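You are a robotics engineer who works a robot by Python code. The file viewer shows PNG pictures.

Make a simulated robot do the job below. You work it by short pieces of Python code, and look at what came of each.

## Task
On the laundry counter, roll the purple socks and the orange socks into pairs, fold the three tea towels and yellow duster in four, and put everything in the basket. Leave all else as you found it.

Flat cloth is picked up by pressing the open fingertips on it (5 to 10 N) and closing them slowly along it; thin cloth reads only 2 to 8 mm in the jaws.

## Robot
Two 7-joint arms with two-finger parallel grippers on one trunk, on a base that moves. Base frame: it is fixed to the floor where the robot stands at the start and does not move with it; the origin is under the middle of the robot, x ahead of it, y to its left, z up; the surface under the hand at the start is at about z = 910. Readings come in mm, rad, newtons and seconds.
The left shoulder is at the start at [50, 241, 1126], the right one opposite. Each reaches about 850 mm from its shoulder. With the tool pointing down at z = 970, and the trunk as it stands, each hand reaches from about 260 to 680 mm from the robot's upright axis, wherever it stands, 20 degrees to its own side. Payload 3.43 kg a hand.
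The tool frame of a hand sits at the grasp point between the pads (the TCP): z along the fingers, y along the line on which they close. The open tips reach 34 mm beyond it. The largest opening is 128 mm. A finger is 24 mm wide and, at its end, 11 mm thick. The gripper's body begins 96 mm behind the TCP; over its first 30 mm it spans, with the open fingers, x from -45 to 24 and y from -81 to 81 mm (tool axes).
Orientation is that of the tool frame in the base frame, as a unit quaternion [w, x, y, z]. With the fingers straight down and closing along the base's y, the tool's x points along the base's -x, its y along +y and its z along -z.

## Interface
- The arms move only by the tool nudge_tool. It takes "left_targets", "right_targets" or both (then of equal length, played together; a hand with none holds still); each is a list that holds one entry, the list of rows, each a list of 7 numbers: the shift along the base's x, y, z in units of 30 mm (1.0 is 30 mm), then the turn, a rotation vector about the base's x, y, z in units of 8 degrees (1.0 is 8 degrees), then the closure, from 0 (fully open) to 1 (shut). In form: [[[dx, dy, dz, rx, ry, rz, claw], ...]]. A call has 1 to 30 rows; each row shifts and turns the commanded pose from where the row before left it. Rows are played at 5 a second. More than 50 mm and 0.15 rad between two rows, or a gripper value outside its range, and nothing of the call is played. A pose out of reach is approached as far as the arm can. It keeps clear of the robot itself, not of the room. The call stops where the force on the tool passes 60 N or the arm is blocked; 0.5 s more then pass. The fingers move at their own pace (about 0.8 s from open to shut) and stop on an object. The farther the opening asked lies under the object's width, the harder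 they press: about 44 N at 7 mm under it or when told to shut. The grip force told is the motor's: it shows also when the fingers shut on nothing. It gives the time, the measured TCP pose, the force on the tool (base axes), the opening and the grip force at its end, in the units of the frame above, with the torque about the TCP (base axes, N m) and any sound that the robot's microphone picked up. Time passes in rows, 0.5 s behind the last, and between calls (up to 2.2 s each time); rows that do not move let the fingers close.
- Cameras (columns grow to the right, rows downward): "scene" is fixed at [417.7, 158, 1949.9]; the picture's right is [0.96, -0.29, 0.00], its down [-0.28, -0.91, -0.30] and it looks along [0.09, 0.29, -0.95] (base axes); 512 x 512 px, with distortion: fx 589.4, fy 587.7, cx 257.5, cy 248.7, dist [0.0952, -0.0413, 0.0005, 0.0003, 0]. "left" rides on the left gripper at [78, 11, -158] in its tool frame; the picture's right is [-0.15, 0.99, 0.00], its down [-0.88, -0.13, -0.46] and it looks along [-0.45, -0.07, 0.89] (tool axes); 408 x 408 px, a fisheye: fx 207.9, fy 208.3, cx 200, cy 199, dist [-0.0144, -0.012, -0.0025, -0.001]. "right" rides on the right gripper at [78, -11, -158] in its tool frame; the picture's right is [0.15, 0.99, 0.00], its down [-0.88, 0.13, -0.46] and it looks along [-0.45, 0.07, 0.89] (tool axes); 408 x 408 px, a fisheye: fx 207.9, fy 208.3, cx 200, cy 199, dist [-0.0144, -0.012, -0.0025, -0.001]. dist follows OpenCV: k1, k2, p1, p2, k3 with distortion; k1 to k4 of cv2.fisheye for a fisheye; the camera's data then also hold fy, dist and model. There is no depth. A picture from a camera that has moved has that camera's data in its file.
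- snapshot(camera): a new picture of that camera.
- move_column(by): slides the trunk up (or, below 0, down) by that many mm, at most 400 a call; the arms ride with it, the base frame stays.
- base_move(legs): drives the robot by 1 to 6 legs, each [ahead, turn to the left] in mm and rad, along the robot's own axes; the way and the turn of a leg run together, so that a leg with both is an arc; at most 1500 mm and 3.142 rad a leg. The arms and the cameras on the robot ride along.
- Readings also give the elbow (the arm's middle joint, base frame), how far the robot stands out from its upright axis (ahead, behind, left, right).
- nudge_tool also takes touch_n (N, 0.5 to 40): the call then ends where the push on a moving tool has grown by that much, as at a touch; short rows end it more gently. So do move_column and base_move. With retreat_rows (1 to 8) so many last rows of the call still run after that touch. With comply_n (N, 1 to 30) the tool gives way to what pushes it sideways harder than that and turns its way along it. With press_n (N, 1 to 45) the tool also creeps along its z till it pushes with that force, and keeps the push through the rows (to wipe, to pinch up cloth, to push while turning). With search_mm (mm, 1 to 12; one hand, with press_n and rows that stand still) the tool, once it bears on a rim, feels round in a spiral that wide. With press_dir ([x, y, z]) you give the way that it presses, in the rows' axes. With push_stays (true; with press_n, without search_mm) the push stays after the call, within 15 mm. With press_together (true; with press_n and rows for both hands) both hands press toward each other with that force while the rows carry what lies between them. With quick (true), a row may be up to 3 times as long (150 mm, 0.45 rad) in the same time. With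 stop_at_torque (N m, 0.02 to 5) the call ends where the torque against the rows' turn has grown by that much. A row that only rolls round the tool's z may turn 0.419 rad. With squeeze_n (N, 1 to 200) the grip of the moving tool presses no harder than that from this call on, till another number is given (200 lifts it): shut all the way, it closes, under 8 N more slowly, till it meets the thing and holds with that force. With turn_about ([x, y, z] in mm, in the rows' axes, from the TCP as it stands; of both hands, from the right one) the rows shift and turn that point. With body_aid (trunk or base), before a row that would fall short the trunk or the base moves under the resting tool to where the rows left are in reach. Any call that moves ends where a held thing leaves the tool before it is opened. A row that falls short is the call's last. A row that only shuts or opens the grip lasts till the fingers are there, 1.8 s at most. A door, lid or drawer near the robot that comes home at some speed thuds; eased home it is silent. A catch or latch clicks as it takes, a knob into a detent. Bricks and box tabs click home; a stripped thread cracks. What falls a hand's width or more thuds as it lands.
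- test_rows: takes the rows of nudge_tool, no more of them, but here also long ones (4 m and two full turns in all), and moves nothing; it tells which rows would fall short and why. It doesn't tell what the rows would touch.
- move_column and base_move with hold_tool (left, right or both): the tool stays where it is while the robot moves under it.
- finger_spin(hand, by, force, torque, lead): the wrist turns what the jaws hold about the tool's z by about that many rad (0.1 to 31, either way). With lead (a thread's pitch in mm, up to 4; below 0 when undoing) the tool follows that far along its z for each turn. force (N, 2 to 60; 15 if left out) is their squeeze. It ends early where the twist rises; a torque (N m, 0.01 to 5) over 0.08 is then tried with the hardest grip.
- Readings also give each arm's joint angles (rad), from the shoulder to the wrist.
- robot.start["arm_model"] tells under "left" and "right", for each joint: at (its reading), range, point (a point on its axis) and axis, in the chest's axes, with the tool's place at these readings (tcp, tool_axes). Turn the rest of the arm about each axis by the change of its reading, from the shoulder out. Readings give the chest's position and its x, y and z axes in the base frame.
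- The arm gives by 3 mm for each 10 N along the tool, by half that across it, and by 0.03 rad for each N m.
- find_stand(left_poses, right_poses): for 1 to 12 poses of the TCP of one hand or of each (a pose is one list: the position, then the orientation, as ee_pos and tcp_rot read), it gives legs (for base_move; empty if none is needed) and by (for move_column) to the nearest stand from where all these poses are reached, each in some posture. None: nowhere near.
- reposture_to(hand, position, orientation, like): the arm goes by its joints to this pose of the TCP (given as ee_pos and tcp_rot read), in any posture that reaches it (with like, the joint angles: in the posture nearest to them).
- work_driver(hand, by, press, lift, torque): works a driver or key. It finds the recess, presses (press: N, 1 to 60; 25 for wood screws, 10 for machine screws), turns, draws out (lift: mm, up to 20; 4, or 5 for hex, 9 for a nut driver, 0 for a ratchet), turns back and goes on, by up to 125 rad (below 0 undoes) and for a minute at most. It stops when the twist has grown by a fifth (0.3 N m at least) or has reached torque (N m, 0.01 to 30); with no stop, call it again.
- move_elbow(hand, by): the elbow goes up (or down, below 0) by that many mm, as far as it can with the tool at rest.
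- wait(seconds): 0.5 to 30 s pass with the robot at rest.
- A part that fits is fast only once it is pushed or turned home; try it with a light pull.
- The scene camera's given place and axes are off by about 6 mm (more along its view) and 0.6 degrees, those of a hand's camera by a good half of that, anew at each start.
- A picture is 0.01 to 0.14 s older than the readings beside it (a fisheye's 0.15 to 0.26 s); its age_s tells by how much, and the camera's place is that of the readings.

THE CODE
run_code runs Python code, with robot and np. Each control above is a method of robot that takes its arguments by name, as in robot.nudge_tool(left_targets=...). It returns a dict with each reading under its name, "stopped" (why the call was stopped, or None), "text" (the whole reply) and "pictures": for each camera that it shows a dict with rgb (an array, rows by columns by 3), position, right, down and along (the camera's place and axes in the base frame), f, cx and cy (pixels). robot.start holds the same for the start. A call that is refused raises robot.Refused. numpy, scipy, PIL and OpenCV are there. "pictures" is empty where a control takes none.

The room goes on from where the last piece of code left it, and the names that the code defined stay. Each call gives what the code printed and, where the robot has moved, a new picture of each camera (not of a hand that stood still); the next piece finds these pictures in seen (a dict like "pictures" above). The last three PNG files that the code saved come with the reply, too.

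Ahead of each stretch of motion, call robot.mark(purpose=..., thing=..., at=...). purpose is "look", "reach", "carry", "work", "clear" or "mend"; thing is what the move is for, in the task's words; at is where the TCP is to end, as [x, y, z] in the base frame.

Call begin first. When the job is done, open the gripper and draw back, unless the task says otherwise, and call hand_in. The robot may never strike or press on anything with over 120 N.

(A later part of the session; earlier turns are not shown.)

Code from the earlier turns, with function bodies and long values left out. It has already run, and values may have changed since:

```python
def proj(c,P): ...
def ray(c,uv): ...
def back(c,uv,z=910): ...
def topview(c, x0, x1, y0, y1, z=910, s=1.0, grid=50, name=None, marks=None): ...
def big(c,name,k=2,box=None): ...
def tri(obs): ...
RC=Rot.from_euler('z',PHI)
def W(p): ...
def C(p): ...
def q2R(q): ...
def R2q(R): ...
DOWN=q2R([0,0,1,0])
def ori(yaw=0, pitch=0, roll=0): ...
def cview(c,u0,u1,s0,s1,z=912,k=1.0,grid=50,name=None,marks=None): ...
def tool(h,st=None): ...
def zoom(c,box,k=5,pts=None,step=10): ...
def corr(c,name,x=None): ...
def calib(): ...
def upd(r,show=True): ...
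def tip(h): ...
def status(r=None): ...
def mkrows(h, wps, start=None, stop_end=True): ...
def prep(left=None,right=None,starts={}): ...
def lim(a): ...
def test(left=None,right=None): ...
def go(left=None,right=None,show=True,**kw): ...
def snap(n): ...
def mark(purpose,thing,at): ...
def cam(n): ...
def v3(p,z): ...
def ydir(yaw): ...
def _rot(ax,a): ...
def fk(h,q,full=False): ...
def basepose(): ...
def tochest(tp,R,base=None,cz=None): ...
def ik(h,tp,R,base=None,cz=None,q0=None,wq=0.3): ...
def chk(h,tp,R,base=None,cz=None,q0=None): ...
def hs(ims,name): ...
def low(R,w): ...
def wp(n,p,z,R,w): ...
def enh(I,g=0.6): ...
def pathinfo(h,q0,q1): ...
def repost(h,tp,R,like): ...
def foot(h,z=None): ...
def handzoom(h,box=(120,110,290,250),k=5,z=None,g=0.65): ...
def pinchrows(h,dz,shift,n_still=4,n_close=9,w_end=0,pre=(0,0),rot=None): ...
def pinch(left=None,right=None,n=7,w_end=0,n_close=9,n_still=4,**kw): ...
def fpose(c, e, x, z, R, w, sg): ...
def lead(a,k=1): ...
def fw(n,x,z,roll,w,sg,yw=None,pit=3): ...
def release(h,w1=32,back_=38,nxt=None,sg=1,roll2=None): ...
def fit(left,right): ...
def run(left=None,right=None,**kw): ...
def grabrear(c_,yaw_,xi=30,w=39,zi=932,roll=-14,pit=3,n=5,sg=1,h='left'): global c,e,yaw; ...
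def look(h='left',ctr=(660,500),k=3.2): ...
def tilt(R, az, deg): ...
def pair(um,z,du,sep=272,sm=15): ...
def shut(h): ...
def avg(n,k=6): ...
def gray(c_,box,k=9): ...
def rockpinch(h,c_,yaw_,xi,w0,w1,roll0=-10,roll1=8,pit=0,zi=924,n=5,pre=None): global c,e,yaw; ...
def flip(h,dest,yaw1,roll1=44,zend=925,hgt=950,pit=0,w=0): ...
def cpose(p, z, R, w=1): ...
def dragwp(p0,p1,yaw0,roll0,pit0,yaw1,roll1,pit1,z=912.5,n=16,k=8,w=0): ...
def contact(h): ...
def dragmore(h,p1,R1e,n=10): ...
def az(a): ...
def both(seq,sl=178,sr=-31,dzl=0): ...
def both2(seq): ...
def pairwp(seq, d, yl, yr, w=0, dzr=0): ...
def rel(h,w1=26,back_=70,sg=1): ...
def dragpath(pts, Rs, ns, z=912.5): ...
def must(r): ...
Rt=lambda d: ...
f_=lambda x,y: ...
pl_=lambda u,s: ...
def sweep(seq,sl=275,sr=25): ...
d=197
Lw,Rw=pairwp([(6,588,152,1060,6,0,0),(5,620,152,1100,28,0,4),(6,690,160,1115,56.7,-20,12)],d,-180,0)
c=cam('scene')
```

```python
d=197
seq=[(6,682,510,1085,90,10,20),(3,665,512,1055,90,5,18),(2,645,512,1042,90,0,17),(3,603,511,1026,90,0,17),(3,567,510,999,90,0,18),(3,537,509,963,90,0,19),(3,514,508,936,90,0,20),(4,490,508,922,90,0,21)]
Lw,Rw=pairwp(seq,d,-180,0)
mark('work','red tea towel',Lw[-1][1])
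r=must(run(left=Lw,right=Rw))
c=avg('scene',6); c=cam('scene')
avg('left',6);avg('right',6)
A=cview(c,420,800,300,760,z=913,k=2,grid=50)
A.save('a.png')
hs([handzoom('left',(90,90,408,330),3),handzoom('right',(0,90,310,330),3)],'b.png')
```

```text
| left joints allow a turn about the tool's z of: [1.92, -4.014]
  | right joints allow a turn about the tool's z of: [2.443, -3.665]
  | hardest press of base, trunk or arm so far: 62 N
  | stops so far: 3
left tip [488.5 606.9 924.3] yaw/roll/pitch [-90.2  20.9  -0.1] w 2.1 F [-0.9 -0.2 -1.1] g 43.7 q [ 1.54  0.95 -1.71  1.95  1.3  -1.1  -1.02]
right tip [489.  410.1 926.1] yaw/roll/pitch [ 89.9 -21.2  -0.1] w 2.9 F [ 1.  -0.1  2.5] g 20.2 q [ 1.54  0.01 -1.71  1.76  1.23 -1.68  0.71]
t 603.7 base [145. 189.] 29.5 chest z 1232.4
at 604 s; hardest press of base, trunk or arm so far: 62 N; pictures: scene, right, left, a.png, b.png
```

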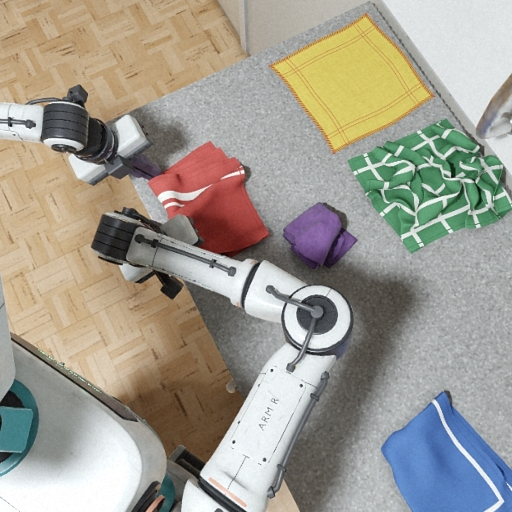

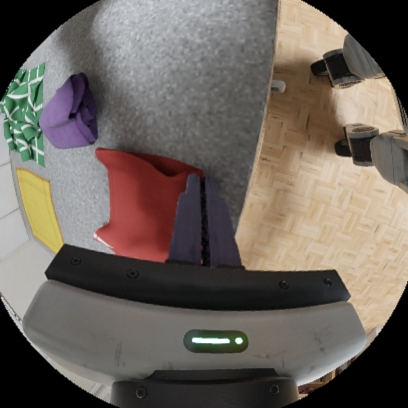

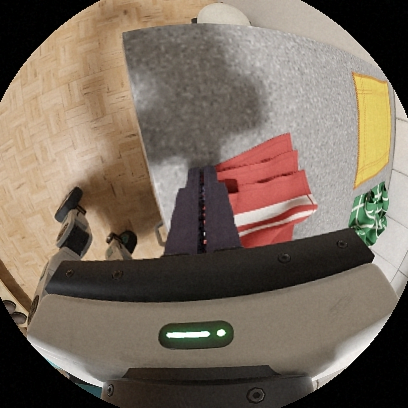

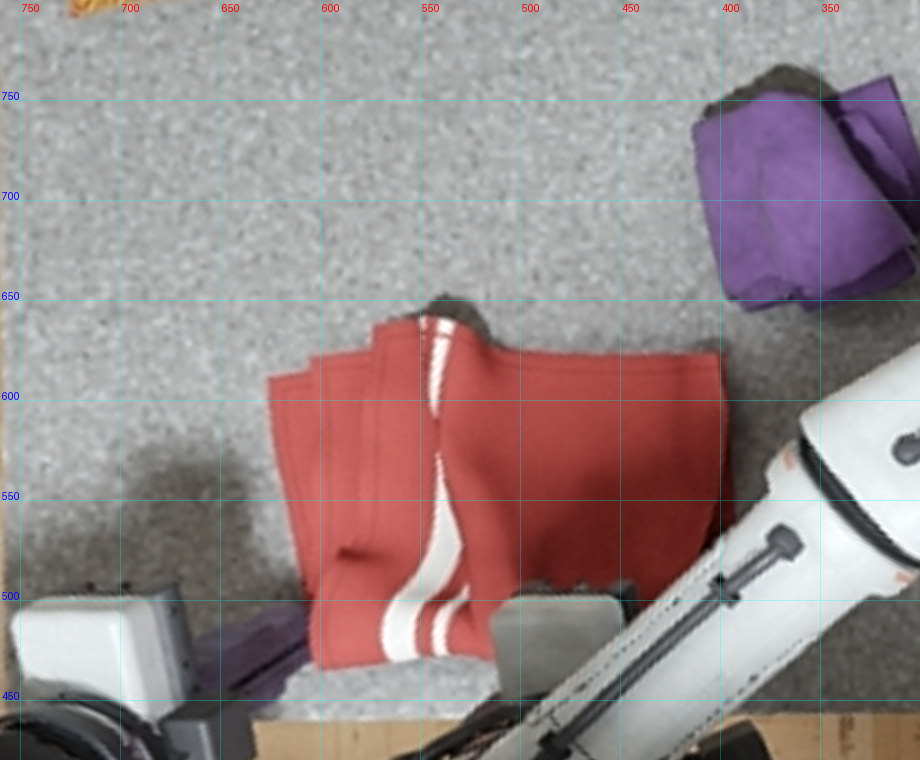

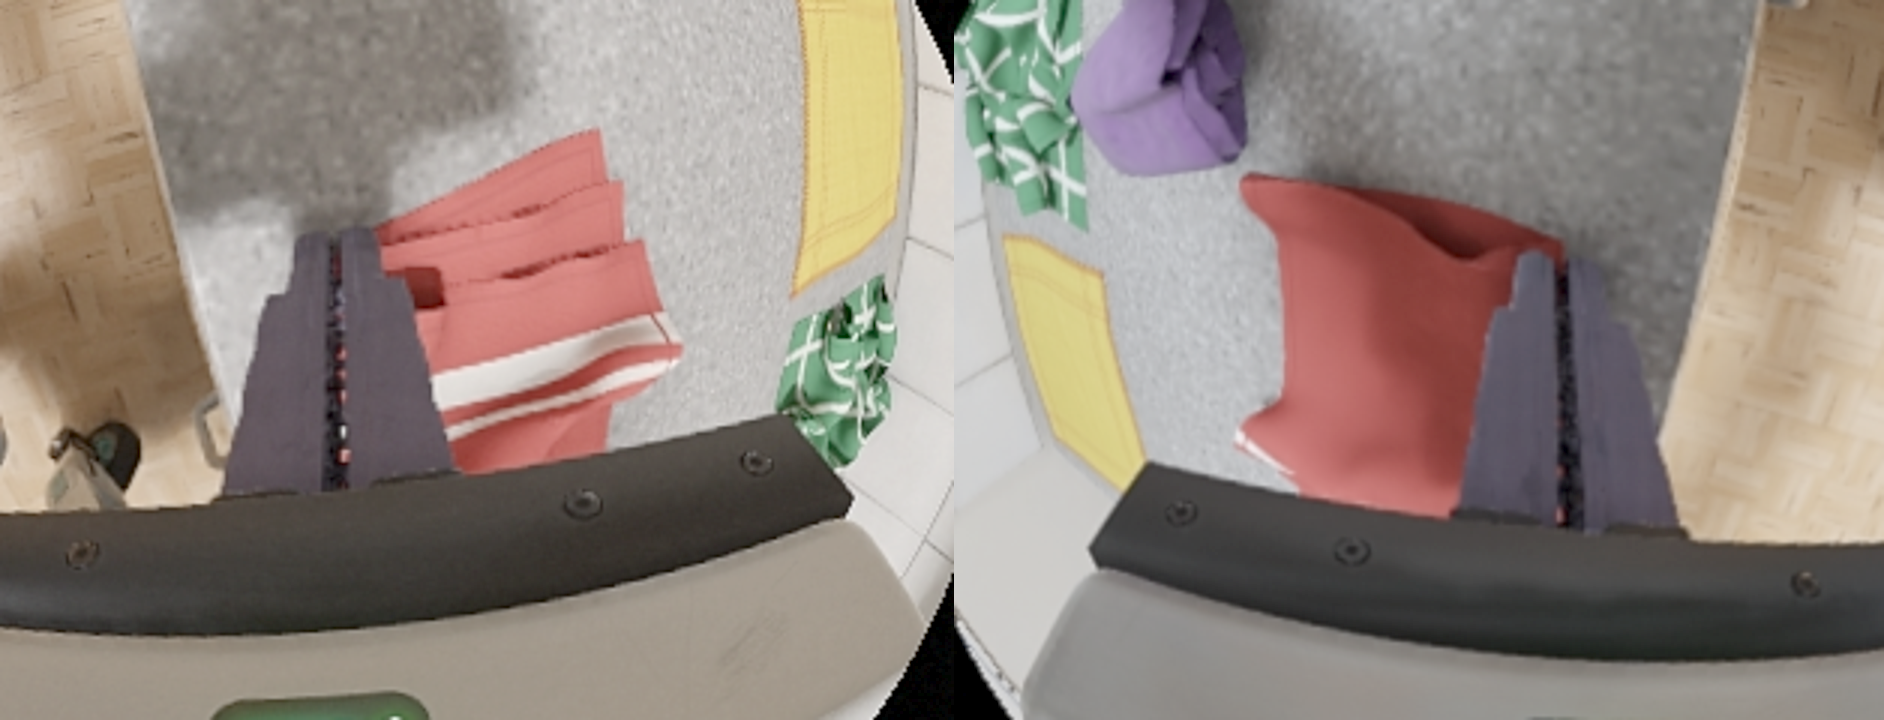

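```python
Lw=rel('left',26,70,1); Rw=rel('right',26,70,-1)
Lw.append((7,(560,640,1080),tilt(ori(-75),30,20),30)); Rw.append((7,(560,290,1080),tilt(ori(70),20,15),30))
mark('clear','red tea towel',(560,640,1080))
r=must(run(left=Lw,right=Rw,ld=1))
c=avg('scene',8); c=cam('scene')
avg('left',6);avg('right',6)
A=cview(c,420,800,300,760,z=913,k=2.4,grid=50)
A.save('a.png')
hs([enh(cview(cam('left'),420,720,340,680,z=915,k=2.5,grid=50),.7),enh(cview(cam('right'),420,720,340,680,z=915,k=2.5,grid=50),.7)],'b.png')
```

```text
| left joints allow a turn about the tool's z of: [2.094, -3.84]
  | right joints allow a turn about the tool's z of: [2.269, -3.665]
  | hardest press of base, trunk or arm so far: 62 N
  | stops so far: 3
left tip [ 561.2  640.2 1080. ] yaw/roll/pitch [-76.   19.5  -5.5] w 30.2 F [-1.4 -0.1 -1.2] g 0.0 q [ 1.82  0.65 -1.6   1.59  1.48 -1.48 -0.89]
right tip [ 559.5  290.2 1078.4] yaw/roll/pitch [ 69.2 -11.3   9.8] w 29.6 F [ 0.7  0.7 -0.2] g 0.1 q [ 1.83  0.61 -1.47  2.1   1.62 -1.7   0.77]
t 607.3 base [145. 189.] 29.5 chest z 1232.3
at 607 s; hardest press of base, trunk or arm so far: 62 N; pictures: scene, right, left, a.png, b.png
```

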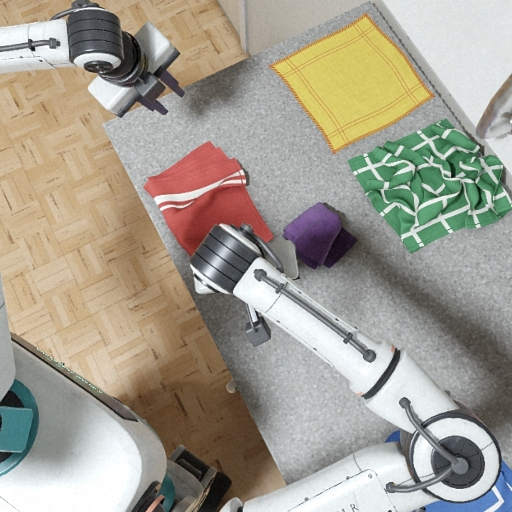

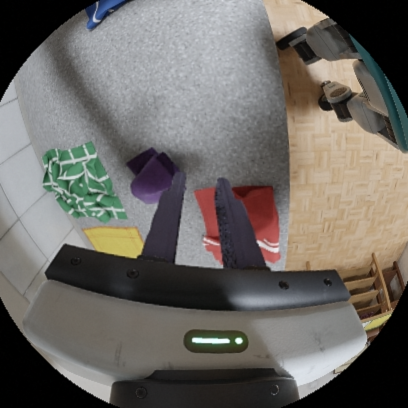

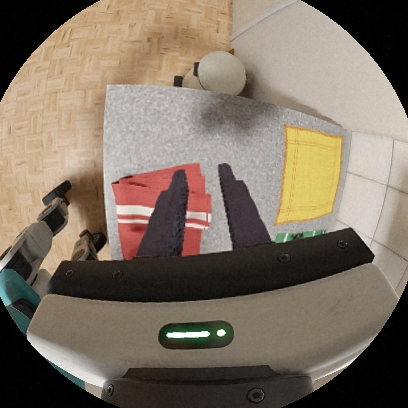

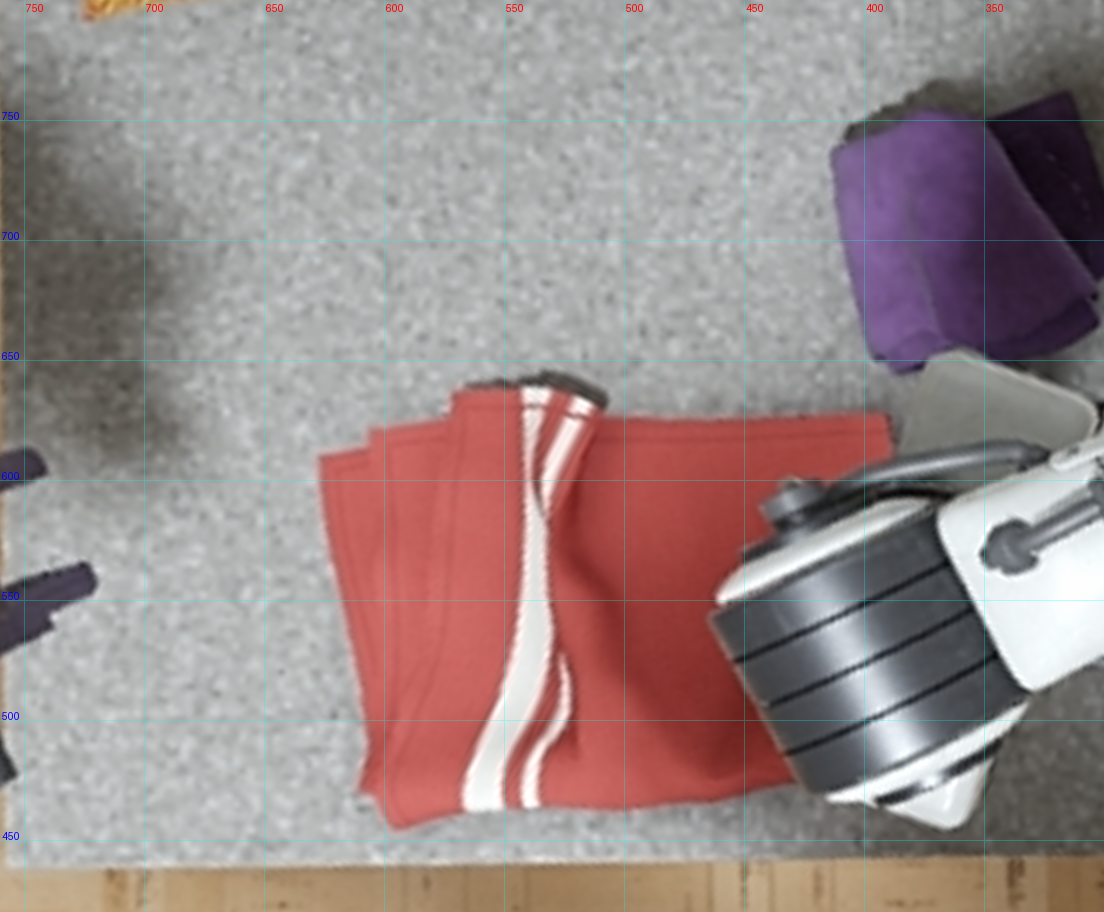

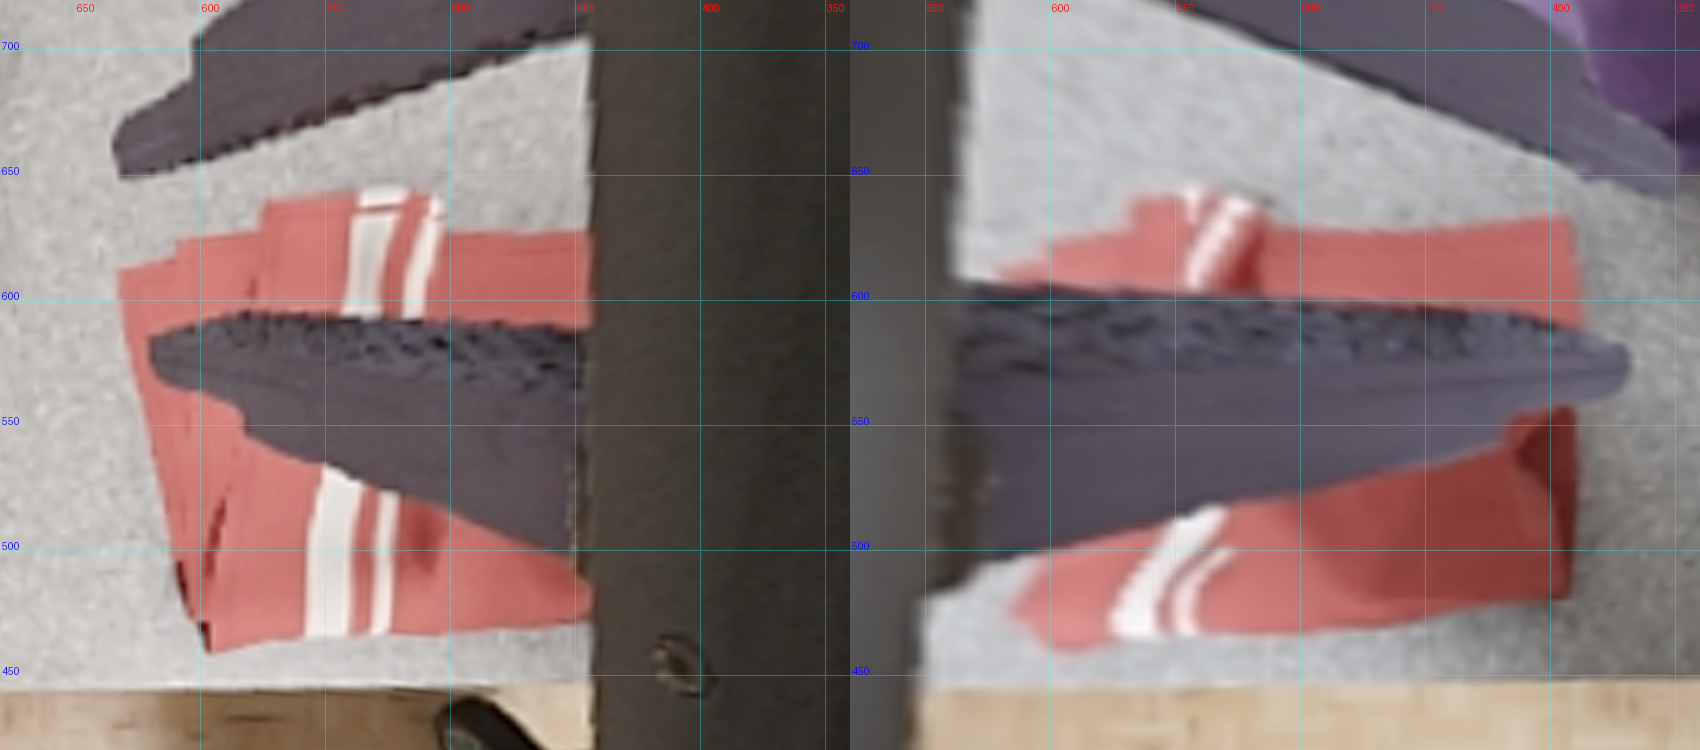

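```python
avg('scene',12); c=cam('scene'); avg('right',12)
A=enh(cview(c,620,800,260,440,z=935,k=5,grid=20),0.7)
uv=proj(cam('right'),W([705,352,935])); print(uv)
x,y=int(uv[0]),int(uv[1])
B=enh(zoom(cam('right'),(x-45,y-45,x+45,y+45),10,step=1000),0.6)
hs([A,B],'a.png')
cview(c,800,1090,200,500,z=918,k=4,grid=0).save('b.png')
```

```text
[151.48785974 180.82256125]
at 607 s; hardest press of base, trunk or arm so far: 62 N; pictures: a.png, b.png
```

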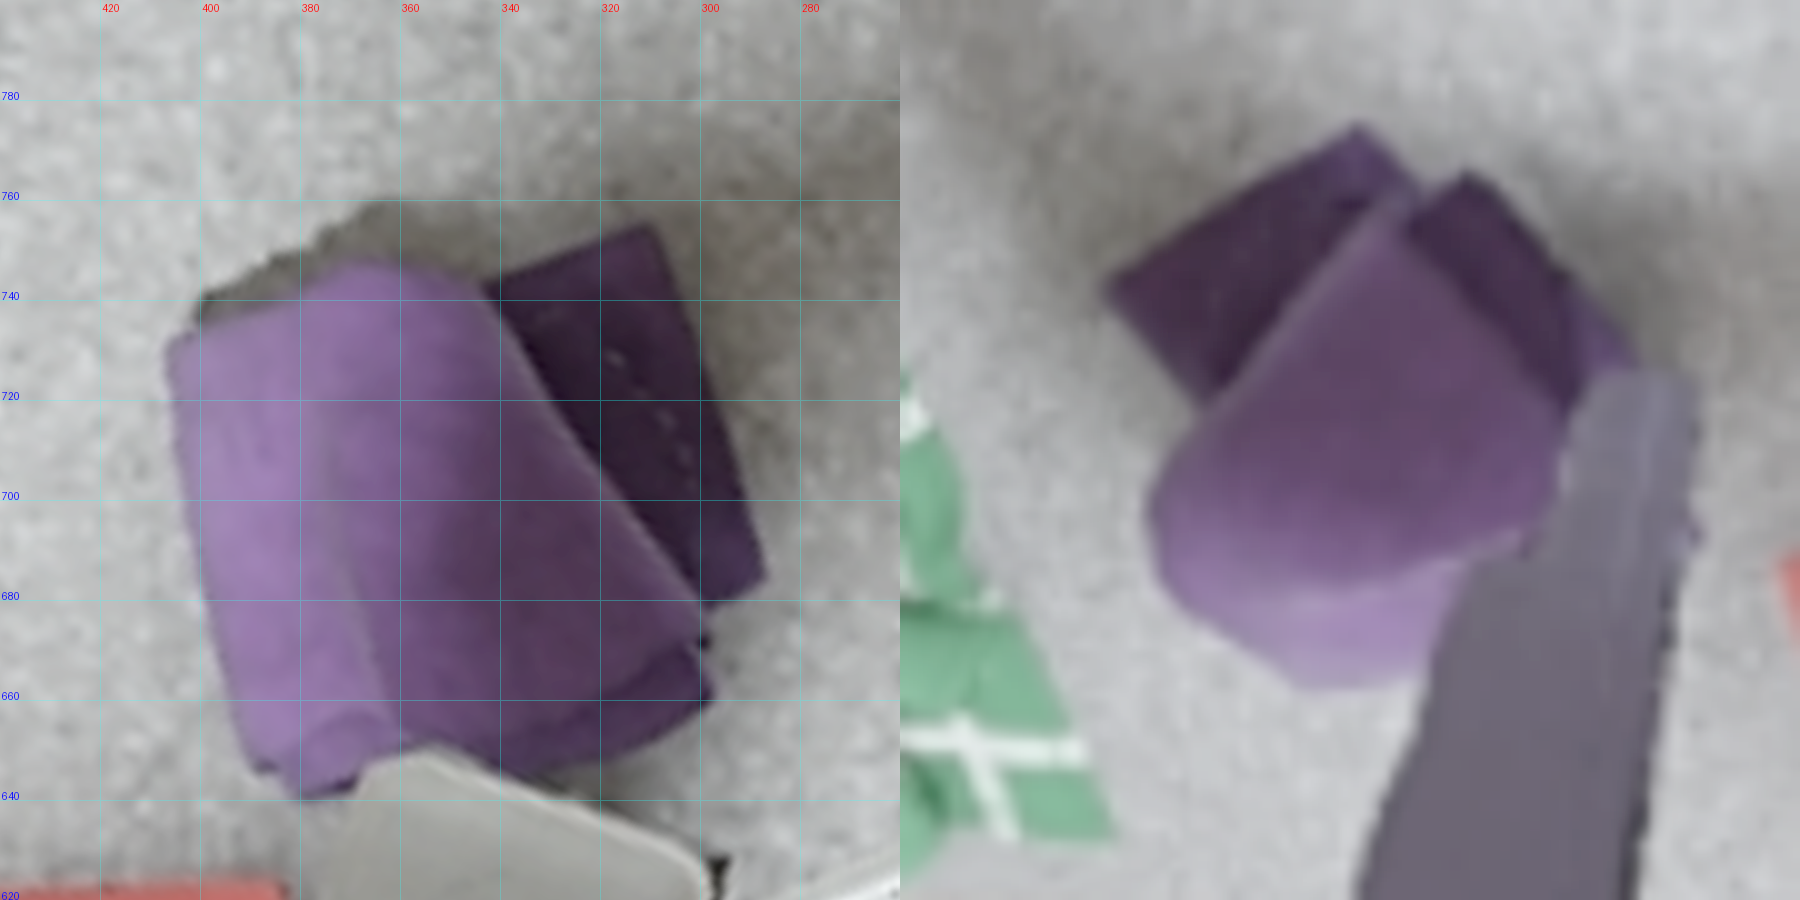

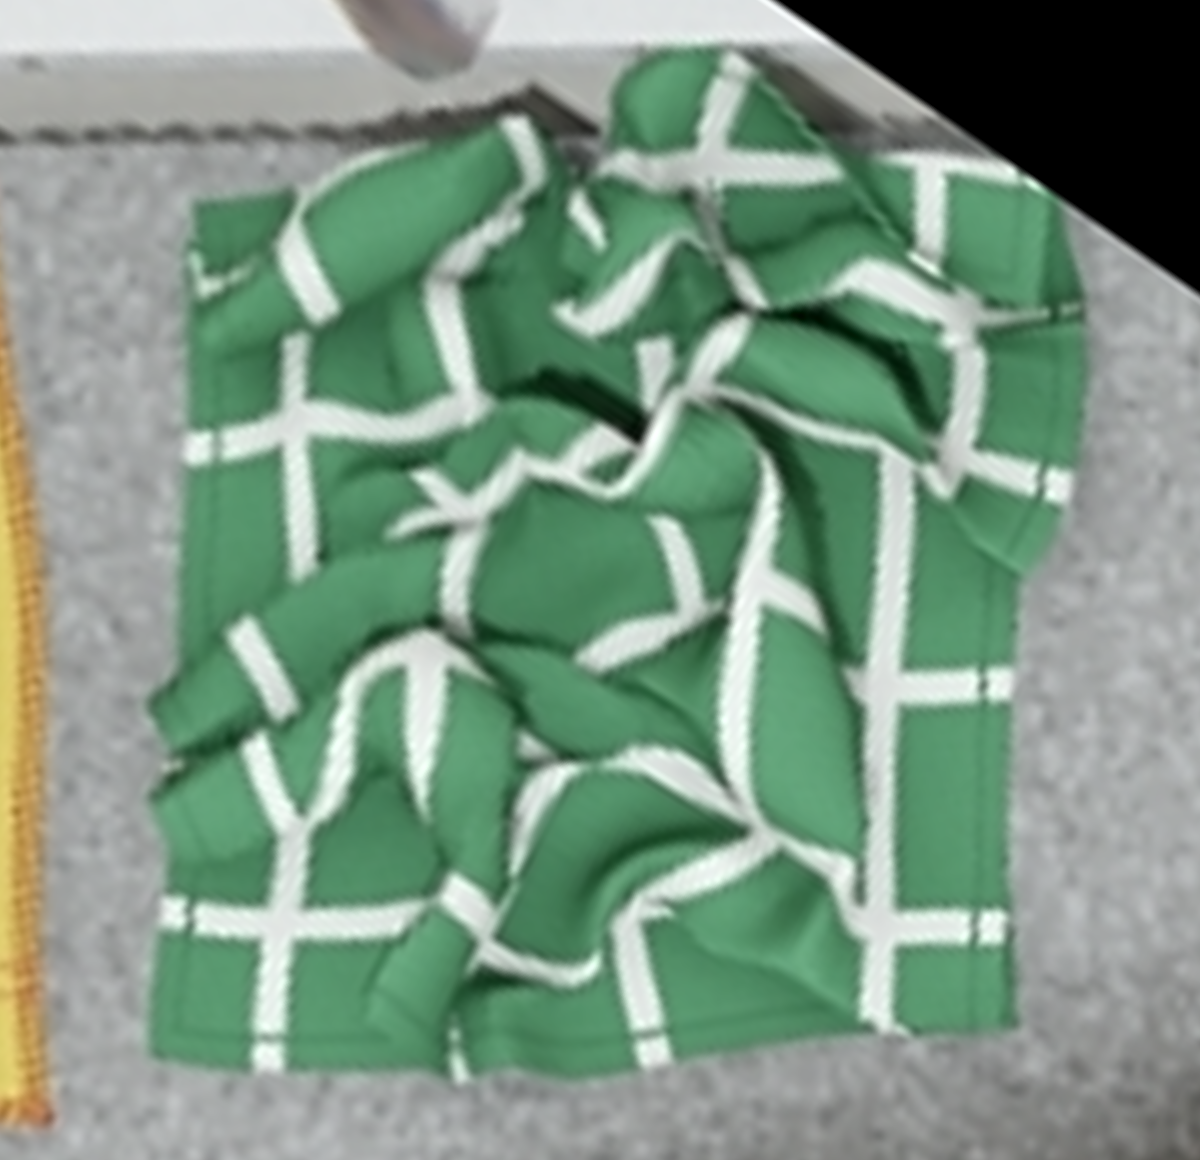

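```python
mark('reach','purple socks',(701,351,916))
r=must(run(right=[(8,(670,340,1030),ori(28),122),(5,(701,351,968),ori(17),122)],ld=1))
avg('right',8)
A=handzoom('right',(90,90,330,280),5,913)
A.save('a.png')
```

```text
| right joints allow a turn about the tool's z of: [1.92, -4.014]
  | hardest press of base, trunk or arm so far: 62 N
  | stops so far: 3
left tip [ 561.   640.1 1079.8] yaw/roll/pitch [-76.   19.5  -5.5] w 30.2 F [-1.7 -0.7 -1.4] g 0.0 q [ 1.82  0.66 -1.6   1.59  1.48 -1.48 -0.89]
right tip [702.3 350.5 968.1] yaw/roll/pitch [16.9  0.1  0.1] w 122.2 F [-1.1  0.4 -0.1] g 0.0 q [ 1.6   0.39 -1.6   1.21  1.6  -1.56  1.04]
t 610.4 base [145. 189.] 29.5 chest z 1232.3
at 610 s; hardest press of base, trunk or arm so far: 62 N; pictures: scene, right, a.png
```

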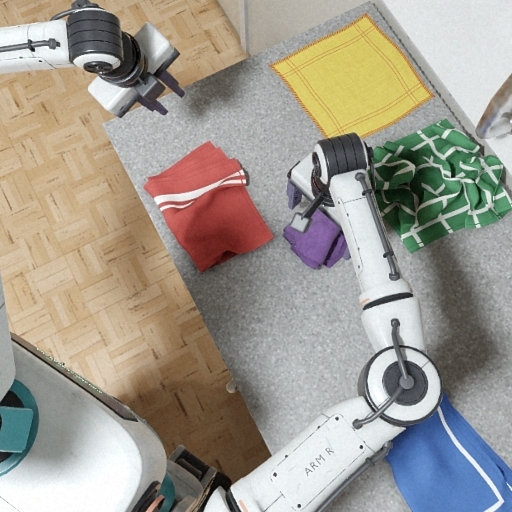

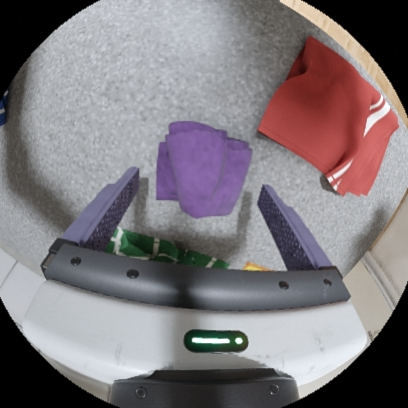

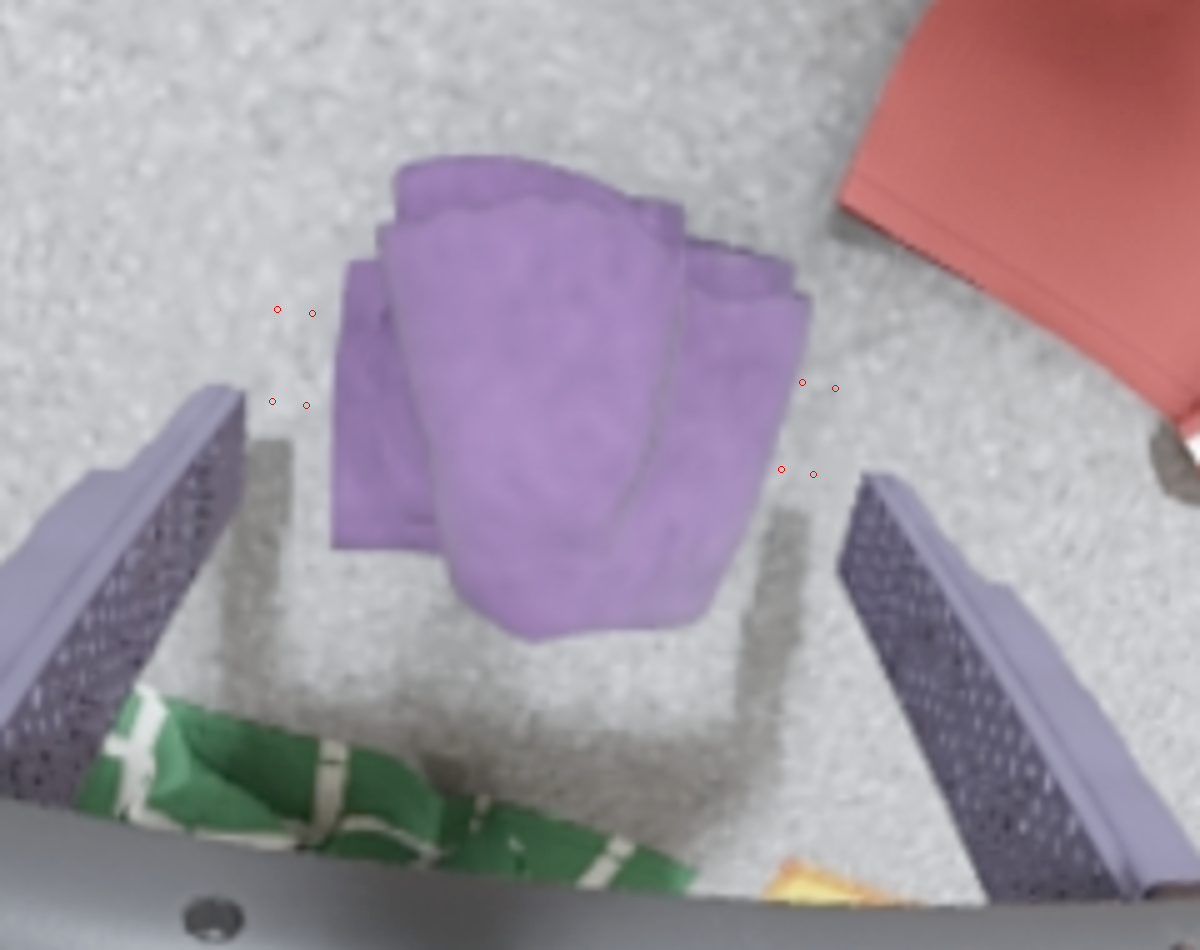

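```python
r=must(run(right=[(6,(700.5,352,912.5),ori(17),122),(2,(700.3,353,912.5),None,108),(6,(699,357,912.5),None,48)],squeeze_n=8))
avg('right',8); avg('scene',6)
A=handzoom('right',(110,90,310,280),5)
B=enh(cview(cam('scene'),620,800,260,440,z=935,k=4,grid=20),0.7)
hs([A,B],'a.png')
```

```text
| right joints allow a turn about the tool's z of: [1.92, -4.014]
  | hardest press of base, trunk or arm so far: 62 N
  | stops so far: 3
left tip [ 561.   640.1 1079.9] yaw/roll/pitch [-76.   19.5  -5.5] w 30.2 F [-2.1 -0.6 -1.5] g 0.1 q [ 1.82  0.66 -1.6   1.59  1.48 -1.48 -0.89]
right tip [698.2 357.2 912.8] yaw/roll/pitch [17.  -0.2 -0.2] w 48.4 F [-0.3  0.3 -0.7] g 0.7 q [ 1.5   0.36 -1.62  1.17  1.54 -1.48  1.04]
t 626.9 base [145. 189.] 29.5 chest z 1232.3
at 628 s; hardest press of base, trunk or arm so far: 62 N; pictures: scene, right, a.png
```

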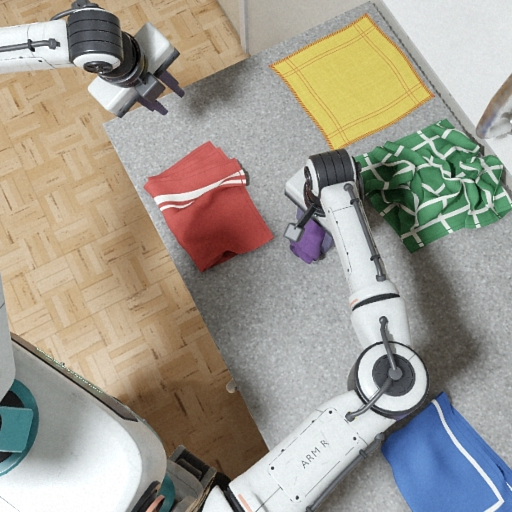

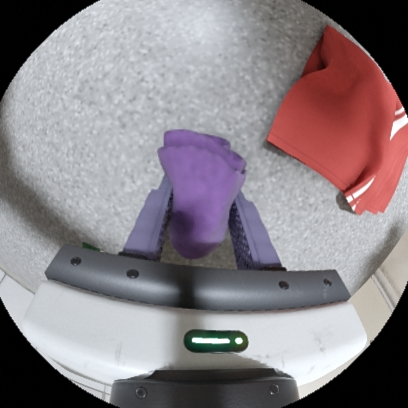

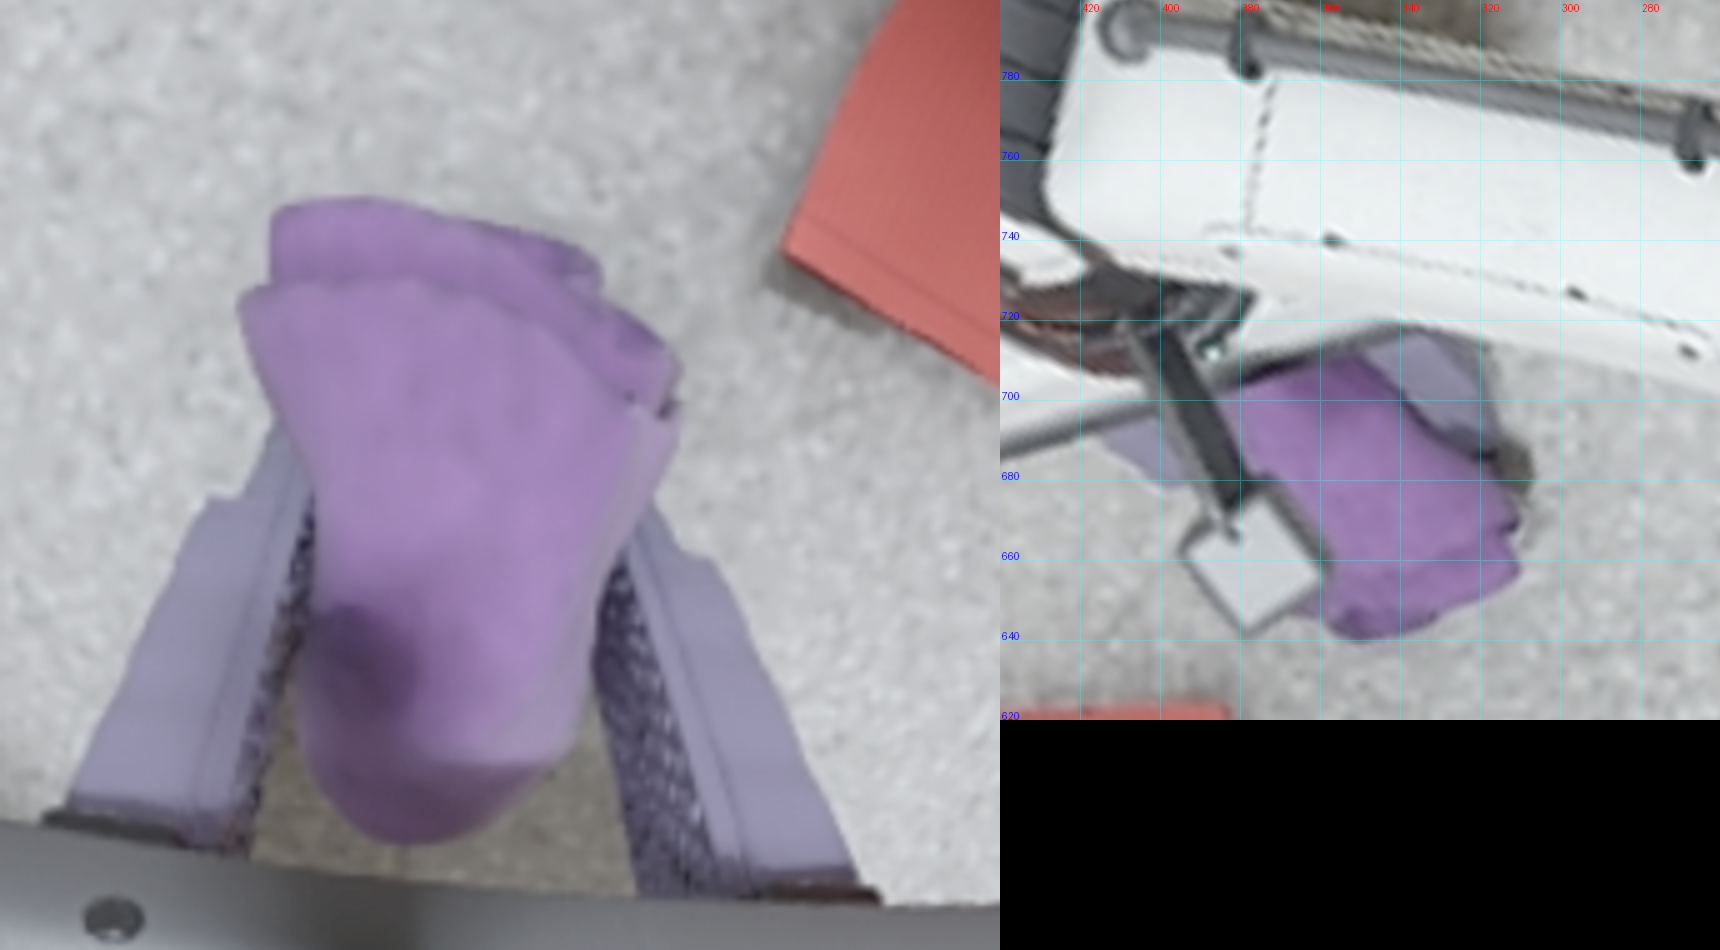

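```python
mark('carry','purple socks',(690,350,935))
r=must(run(right=[(2,(698.5,357,914),None,40),(5,(690,350,935),None,40)],squeeze_n=200))
avg('right',8); avg('scene',6)
A=handzoom('right',(110,90,310,280),5)
B=enh(cview(cam('scene'),620,800,260,440,z=955,k=4,grid=20),0.7)
hs([A,B],'a.png')
```

```text
| right joints allow a turn about the tool's z of: [1.92, -4.014]
  | hardest press of base, trunk or arm so far: 62 N
  | stops so far: 3
left tip [ 561.   640.2 1079.9] yaw/roll/pitch [-76.   19.5  -5.5] w 30.2 F [-1.9 -0.8 -1.2] g 0.1 q [ 1.82  0.66 -1.6   1.59  1.48 -1.48 -0.89]
right tip [690.4 349.7 934.5] yaw/roll/pitch [17.  -0.2 -0.2] w 39.8 F [ 0.2  0.2 -2.5] g 0.6 q [ 1.55  0.39 -1.63  1.25  1.58 -1.51  1.08]
t 630.8 base [145. 189.] 29.5 chest z 1232.1
at 631 s; hardest press of base, trunk or arm so far: 62 N; pictures: scene, right, a.png
```

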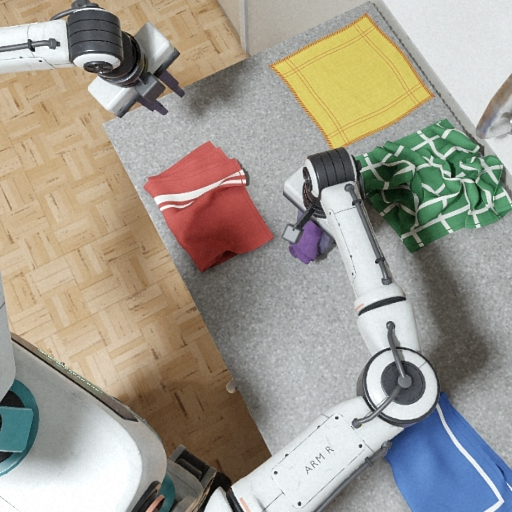

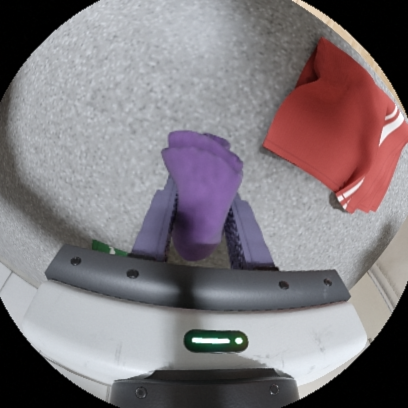

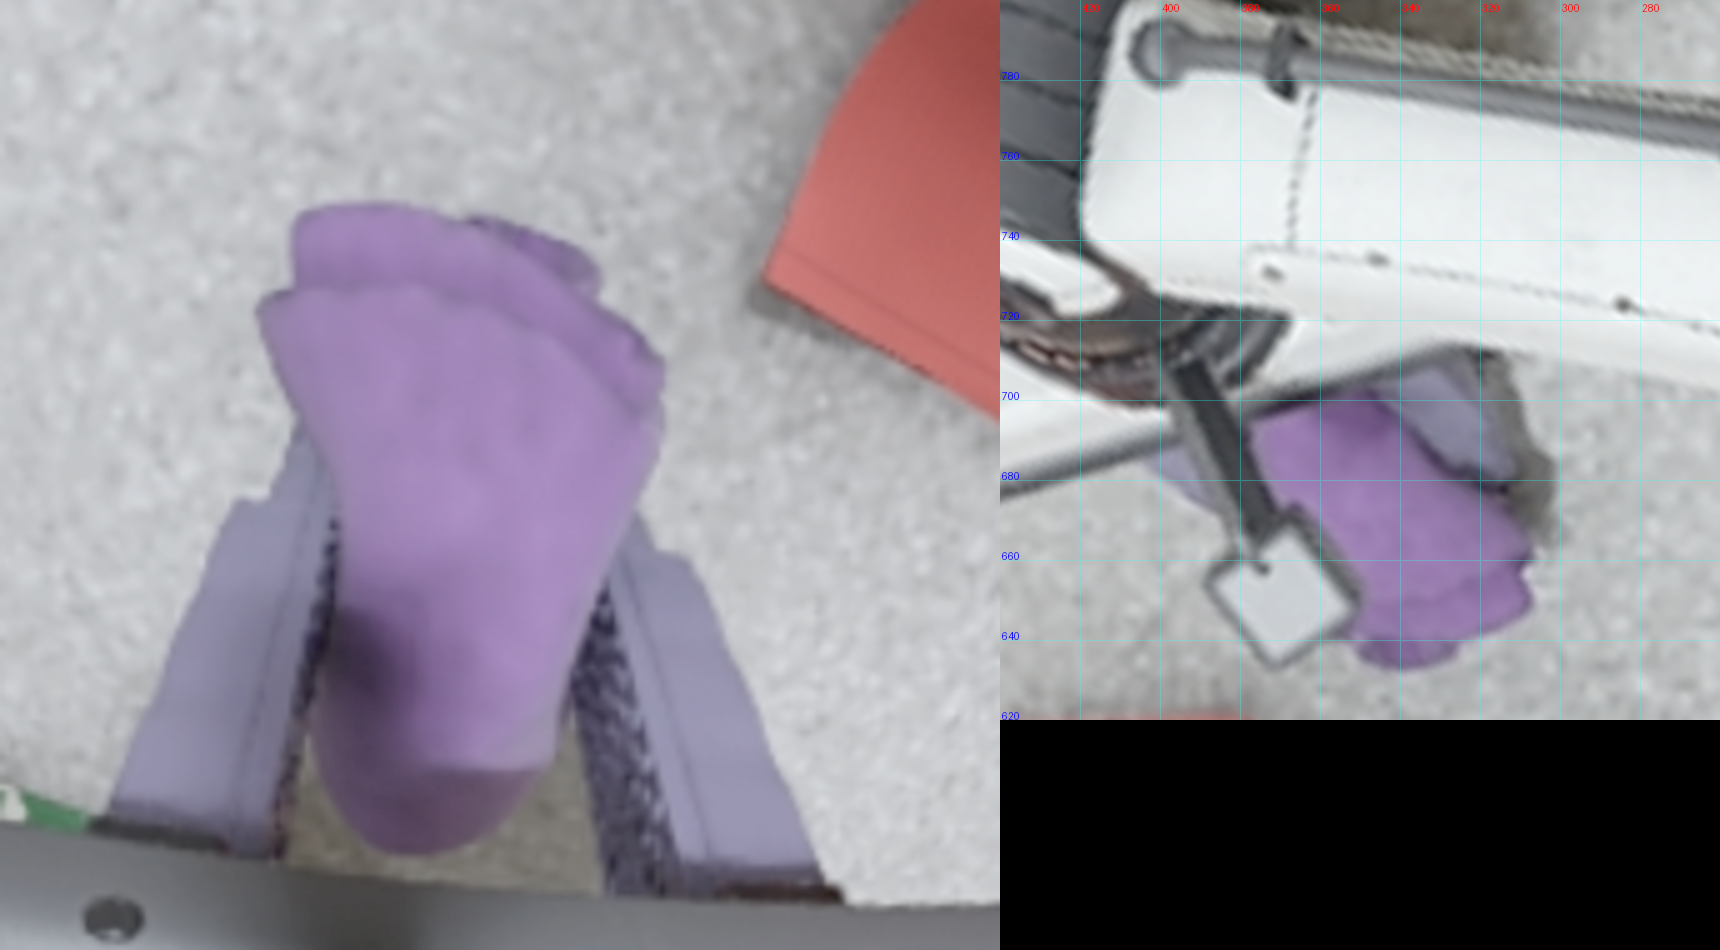

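```python
mark('carry','purple socks',(533,-22,914))
r=must(upd(robot.base_move(legs=[[0,float(np.radians(-19.5))]])))
r=must(run(right=[(6,(600,70,945),ori(0),40),(6,(533,-40,936),ori(0),40),(4,(533,-22,914),ori(0),40)]))
avg('right',8); avg('scene',6); avg('left',6)
A=handzoom('right',(60,90,350,280),4)
hs([A],'a.png')
```

```text
| hardest press of base, trunk or arm so far: 62 N
  | stops so far: 3
left tip [ 688.9  472.9 1079.8] yaw/roll/pitch [-95.9  19.5  -5.5] w 30.2 F [-0.7  0.8  0.1] g 0.0 q [ 1.82  0.66 -1.6   1.59  1.48 -1.48 -0.89]
right tip [712.4 155.9 934.5] yaw/roll/pitch [-2.7 -0.2 -0.2] w 39.5 F [-0.6  1.  -1.3] g 0.6 q [ 1.55  0.39 -1.63  1.25  1.58 -1.51  1.07]
t 635.7 base [144. 190.] 10.0 chest z 1232.1
  | right joints allow a turn about the tool's z of: [1.745, -4.189]
  | hardest press of base, trunk or arm so far: 62 N
  | stops so far: 3
left tip [ 688.9  472.4 1079.8] yaw/roll/pitch [-95.9  19.5  -5.5] w 30.2 F [-0.7  0.8 -0.4] g 0.0 q [ 1.82  0.66 -1.6   1.59  1.48 -1.48 -0.89]
right tip [533.  -22.4 916.4] yaw/roll/pitch [-0.2 -0.   0.1] w 39.8 F [-1.4 -0.4  1. ] g 0.9 q [ 1.52  1.2  -1.69  2.24  1.46 -1.45  1.22]
t 639.4 base [144. 190.] 10.0 chest z 1232.3
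at 640 s; hardest press of base, trunk or arm so far: 62 N; pictures: scene, right, left, a.png
```

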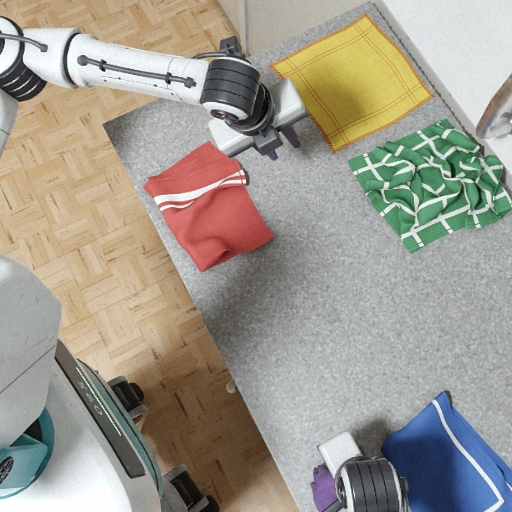

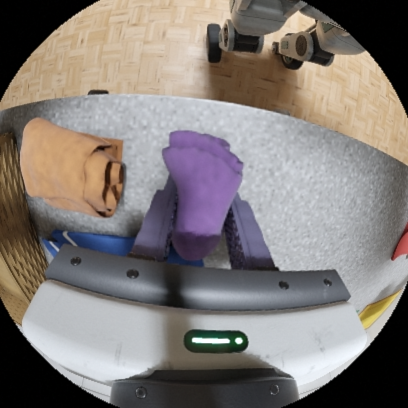

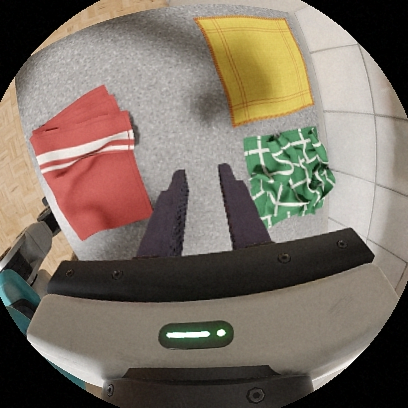

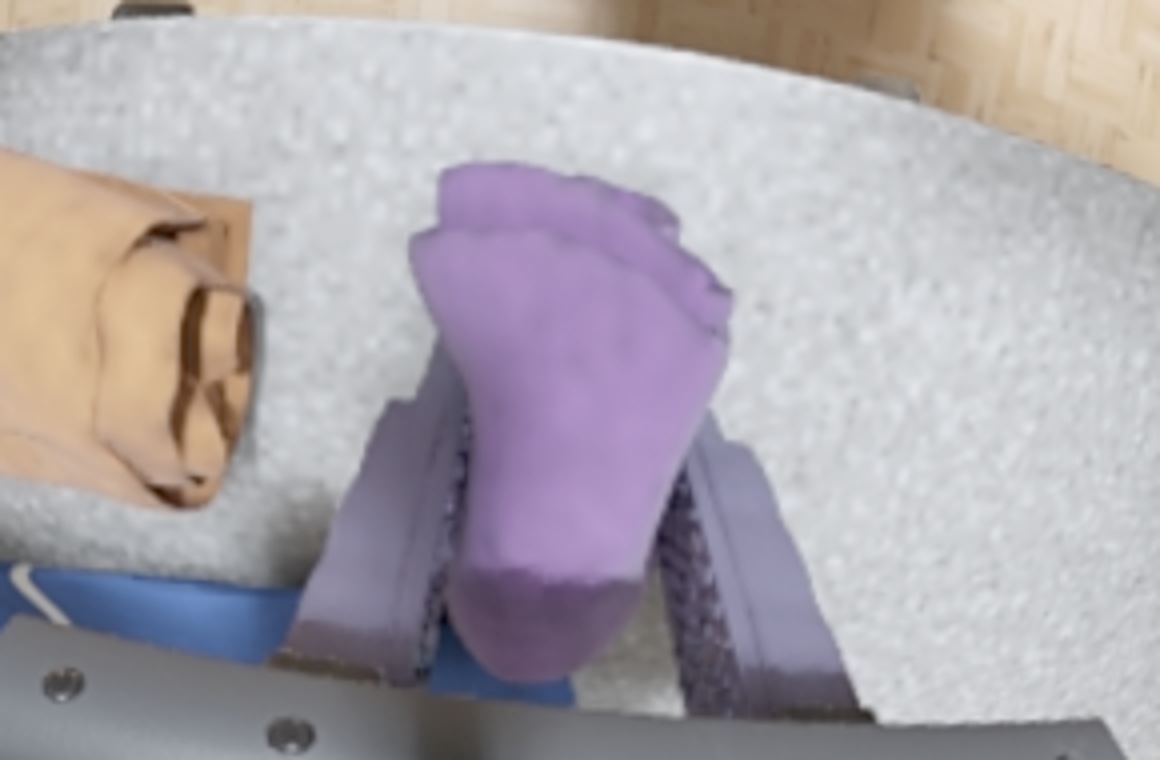

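```python
for nm in ('RL1','RR1','RL2','RR2'):
    E=(RC.inv()*globals()[nm]*DOWN.inv()).as_euler('ZXY',degrees=True); print(nm,np.round([E[0],E[1],-E[2]],1))
for lt in (26,30,34):
    RLg=tilt(ori(-90),0,lt); RRg=tilt(ori(90),10,lt)
    chk('left',cpose((844,445),912,RLg),RLg); chk('right',cpose((850,266),912,RRg),RRg)
avg('left',10)
enh(cview(cam('left'),780,1090,200,500,z=915,k=4,grid=20),0.8).save('a.png')
```

```text
RL1 [-105.2   11.9   -1.5]
RR1 [ 95. -12.  -0.]
RL2 [-105.     4.    -0.5]
RR2 [95. -4. -0.]
left [853. 445. 916.] base None q [ 1.47  0.18 -1.64  0.7   1.4  -1.01 -1.17] err 0.0
right [859. 266. 917.] base None q [ 1.47  0.02 -1.65  0.72  1.24 -1.11 -0.6 ] err 0.0
left [852. 445. 917.] base None q [ 1.47  0.26 -1.67  0.86  1.32 -0.94 -1.04] err 0.0
right [858. 278. 918.] base None q [ 1.48  0.03 -1.7   0.81  1.18 -1.06 -0.47] err 0.0
left [852. 445. 917.] base None q [ 1.46  0.32 -1.69  0.98  1.22 -0.88 -0.92] err 0.0
right [858. 278. 918.] base None q [ 1.54  0.07 -1.87  0.93  1.19 -0.97 -0.31] err 0.0
at 640 s; hardest press of base, trunk or arm so far: 62 N; pictures: a.png
```

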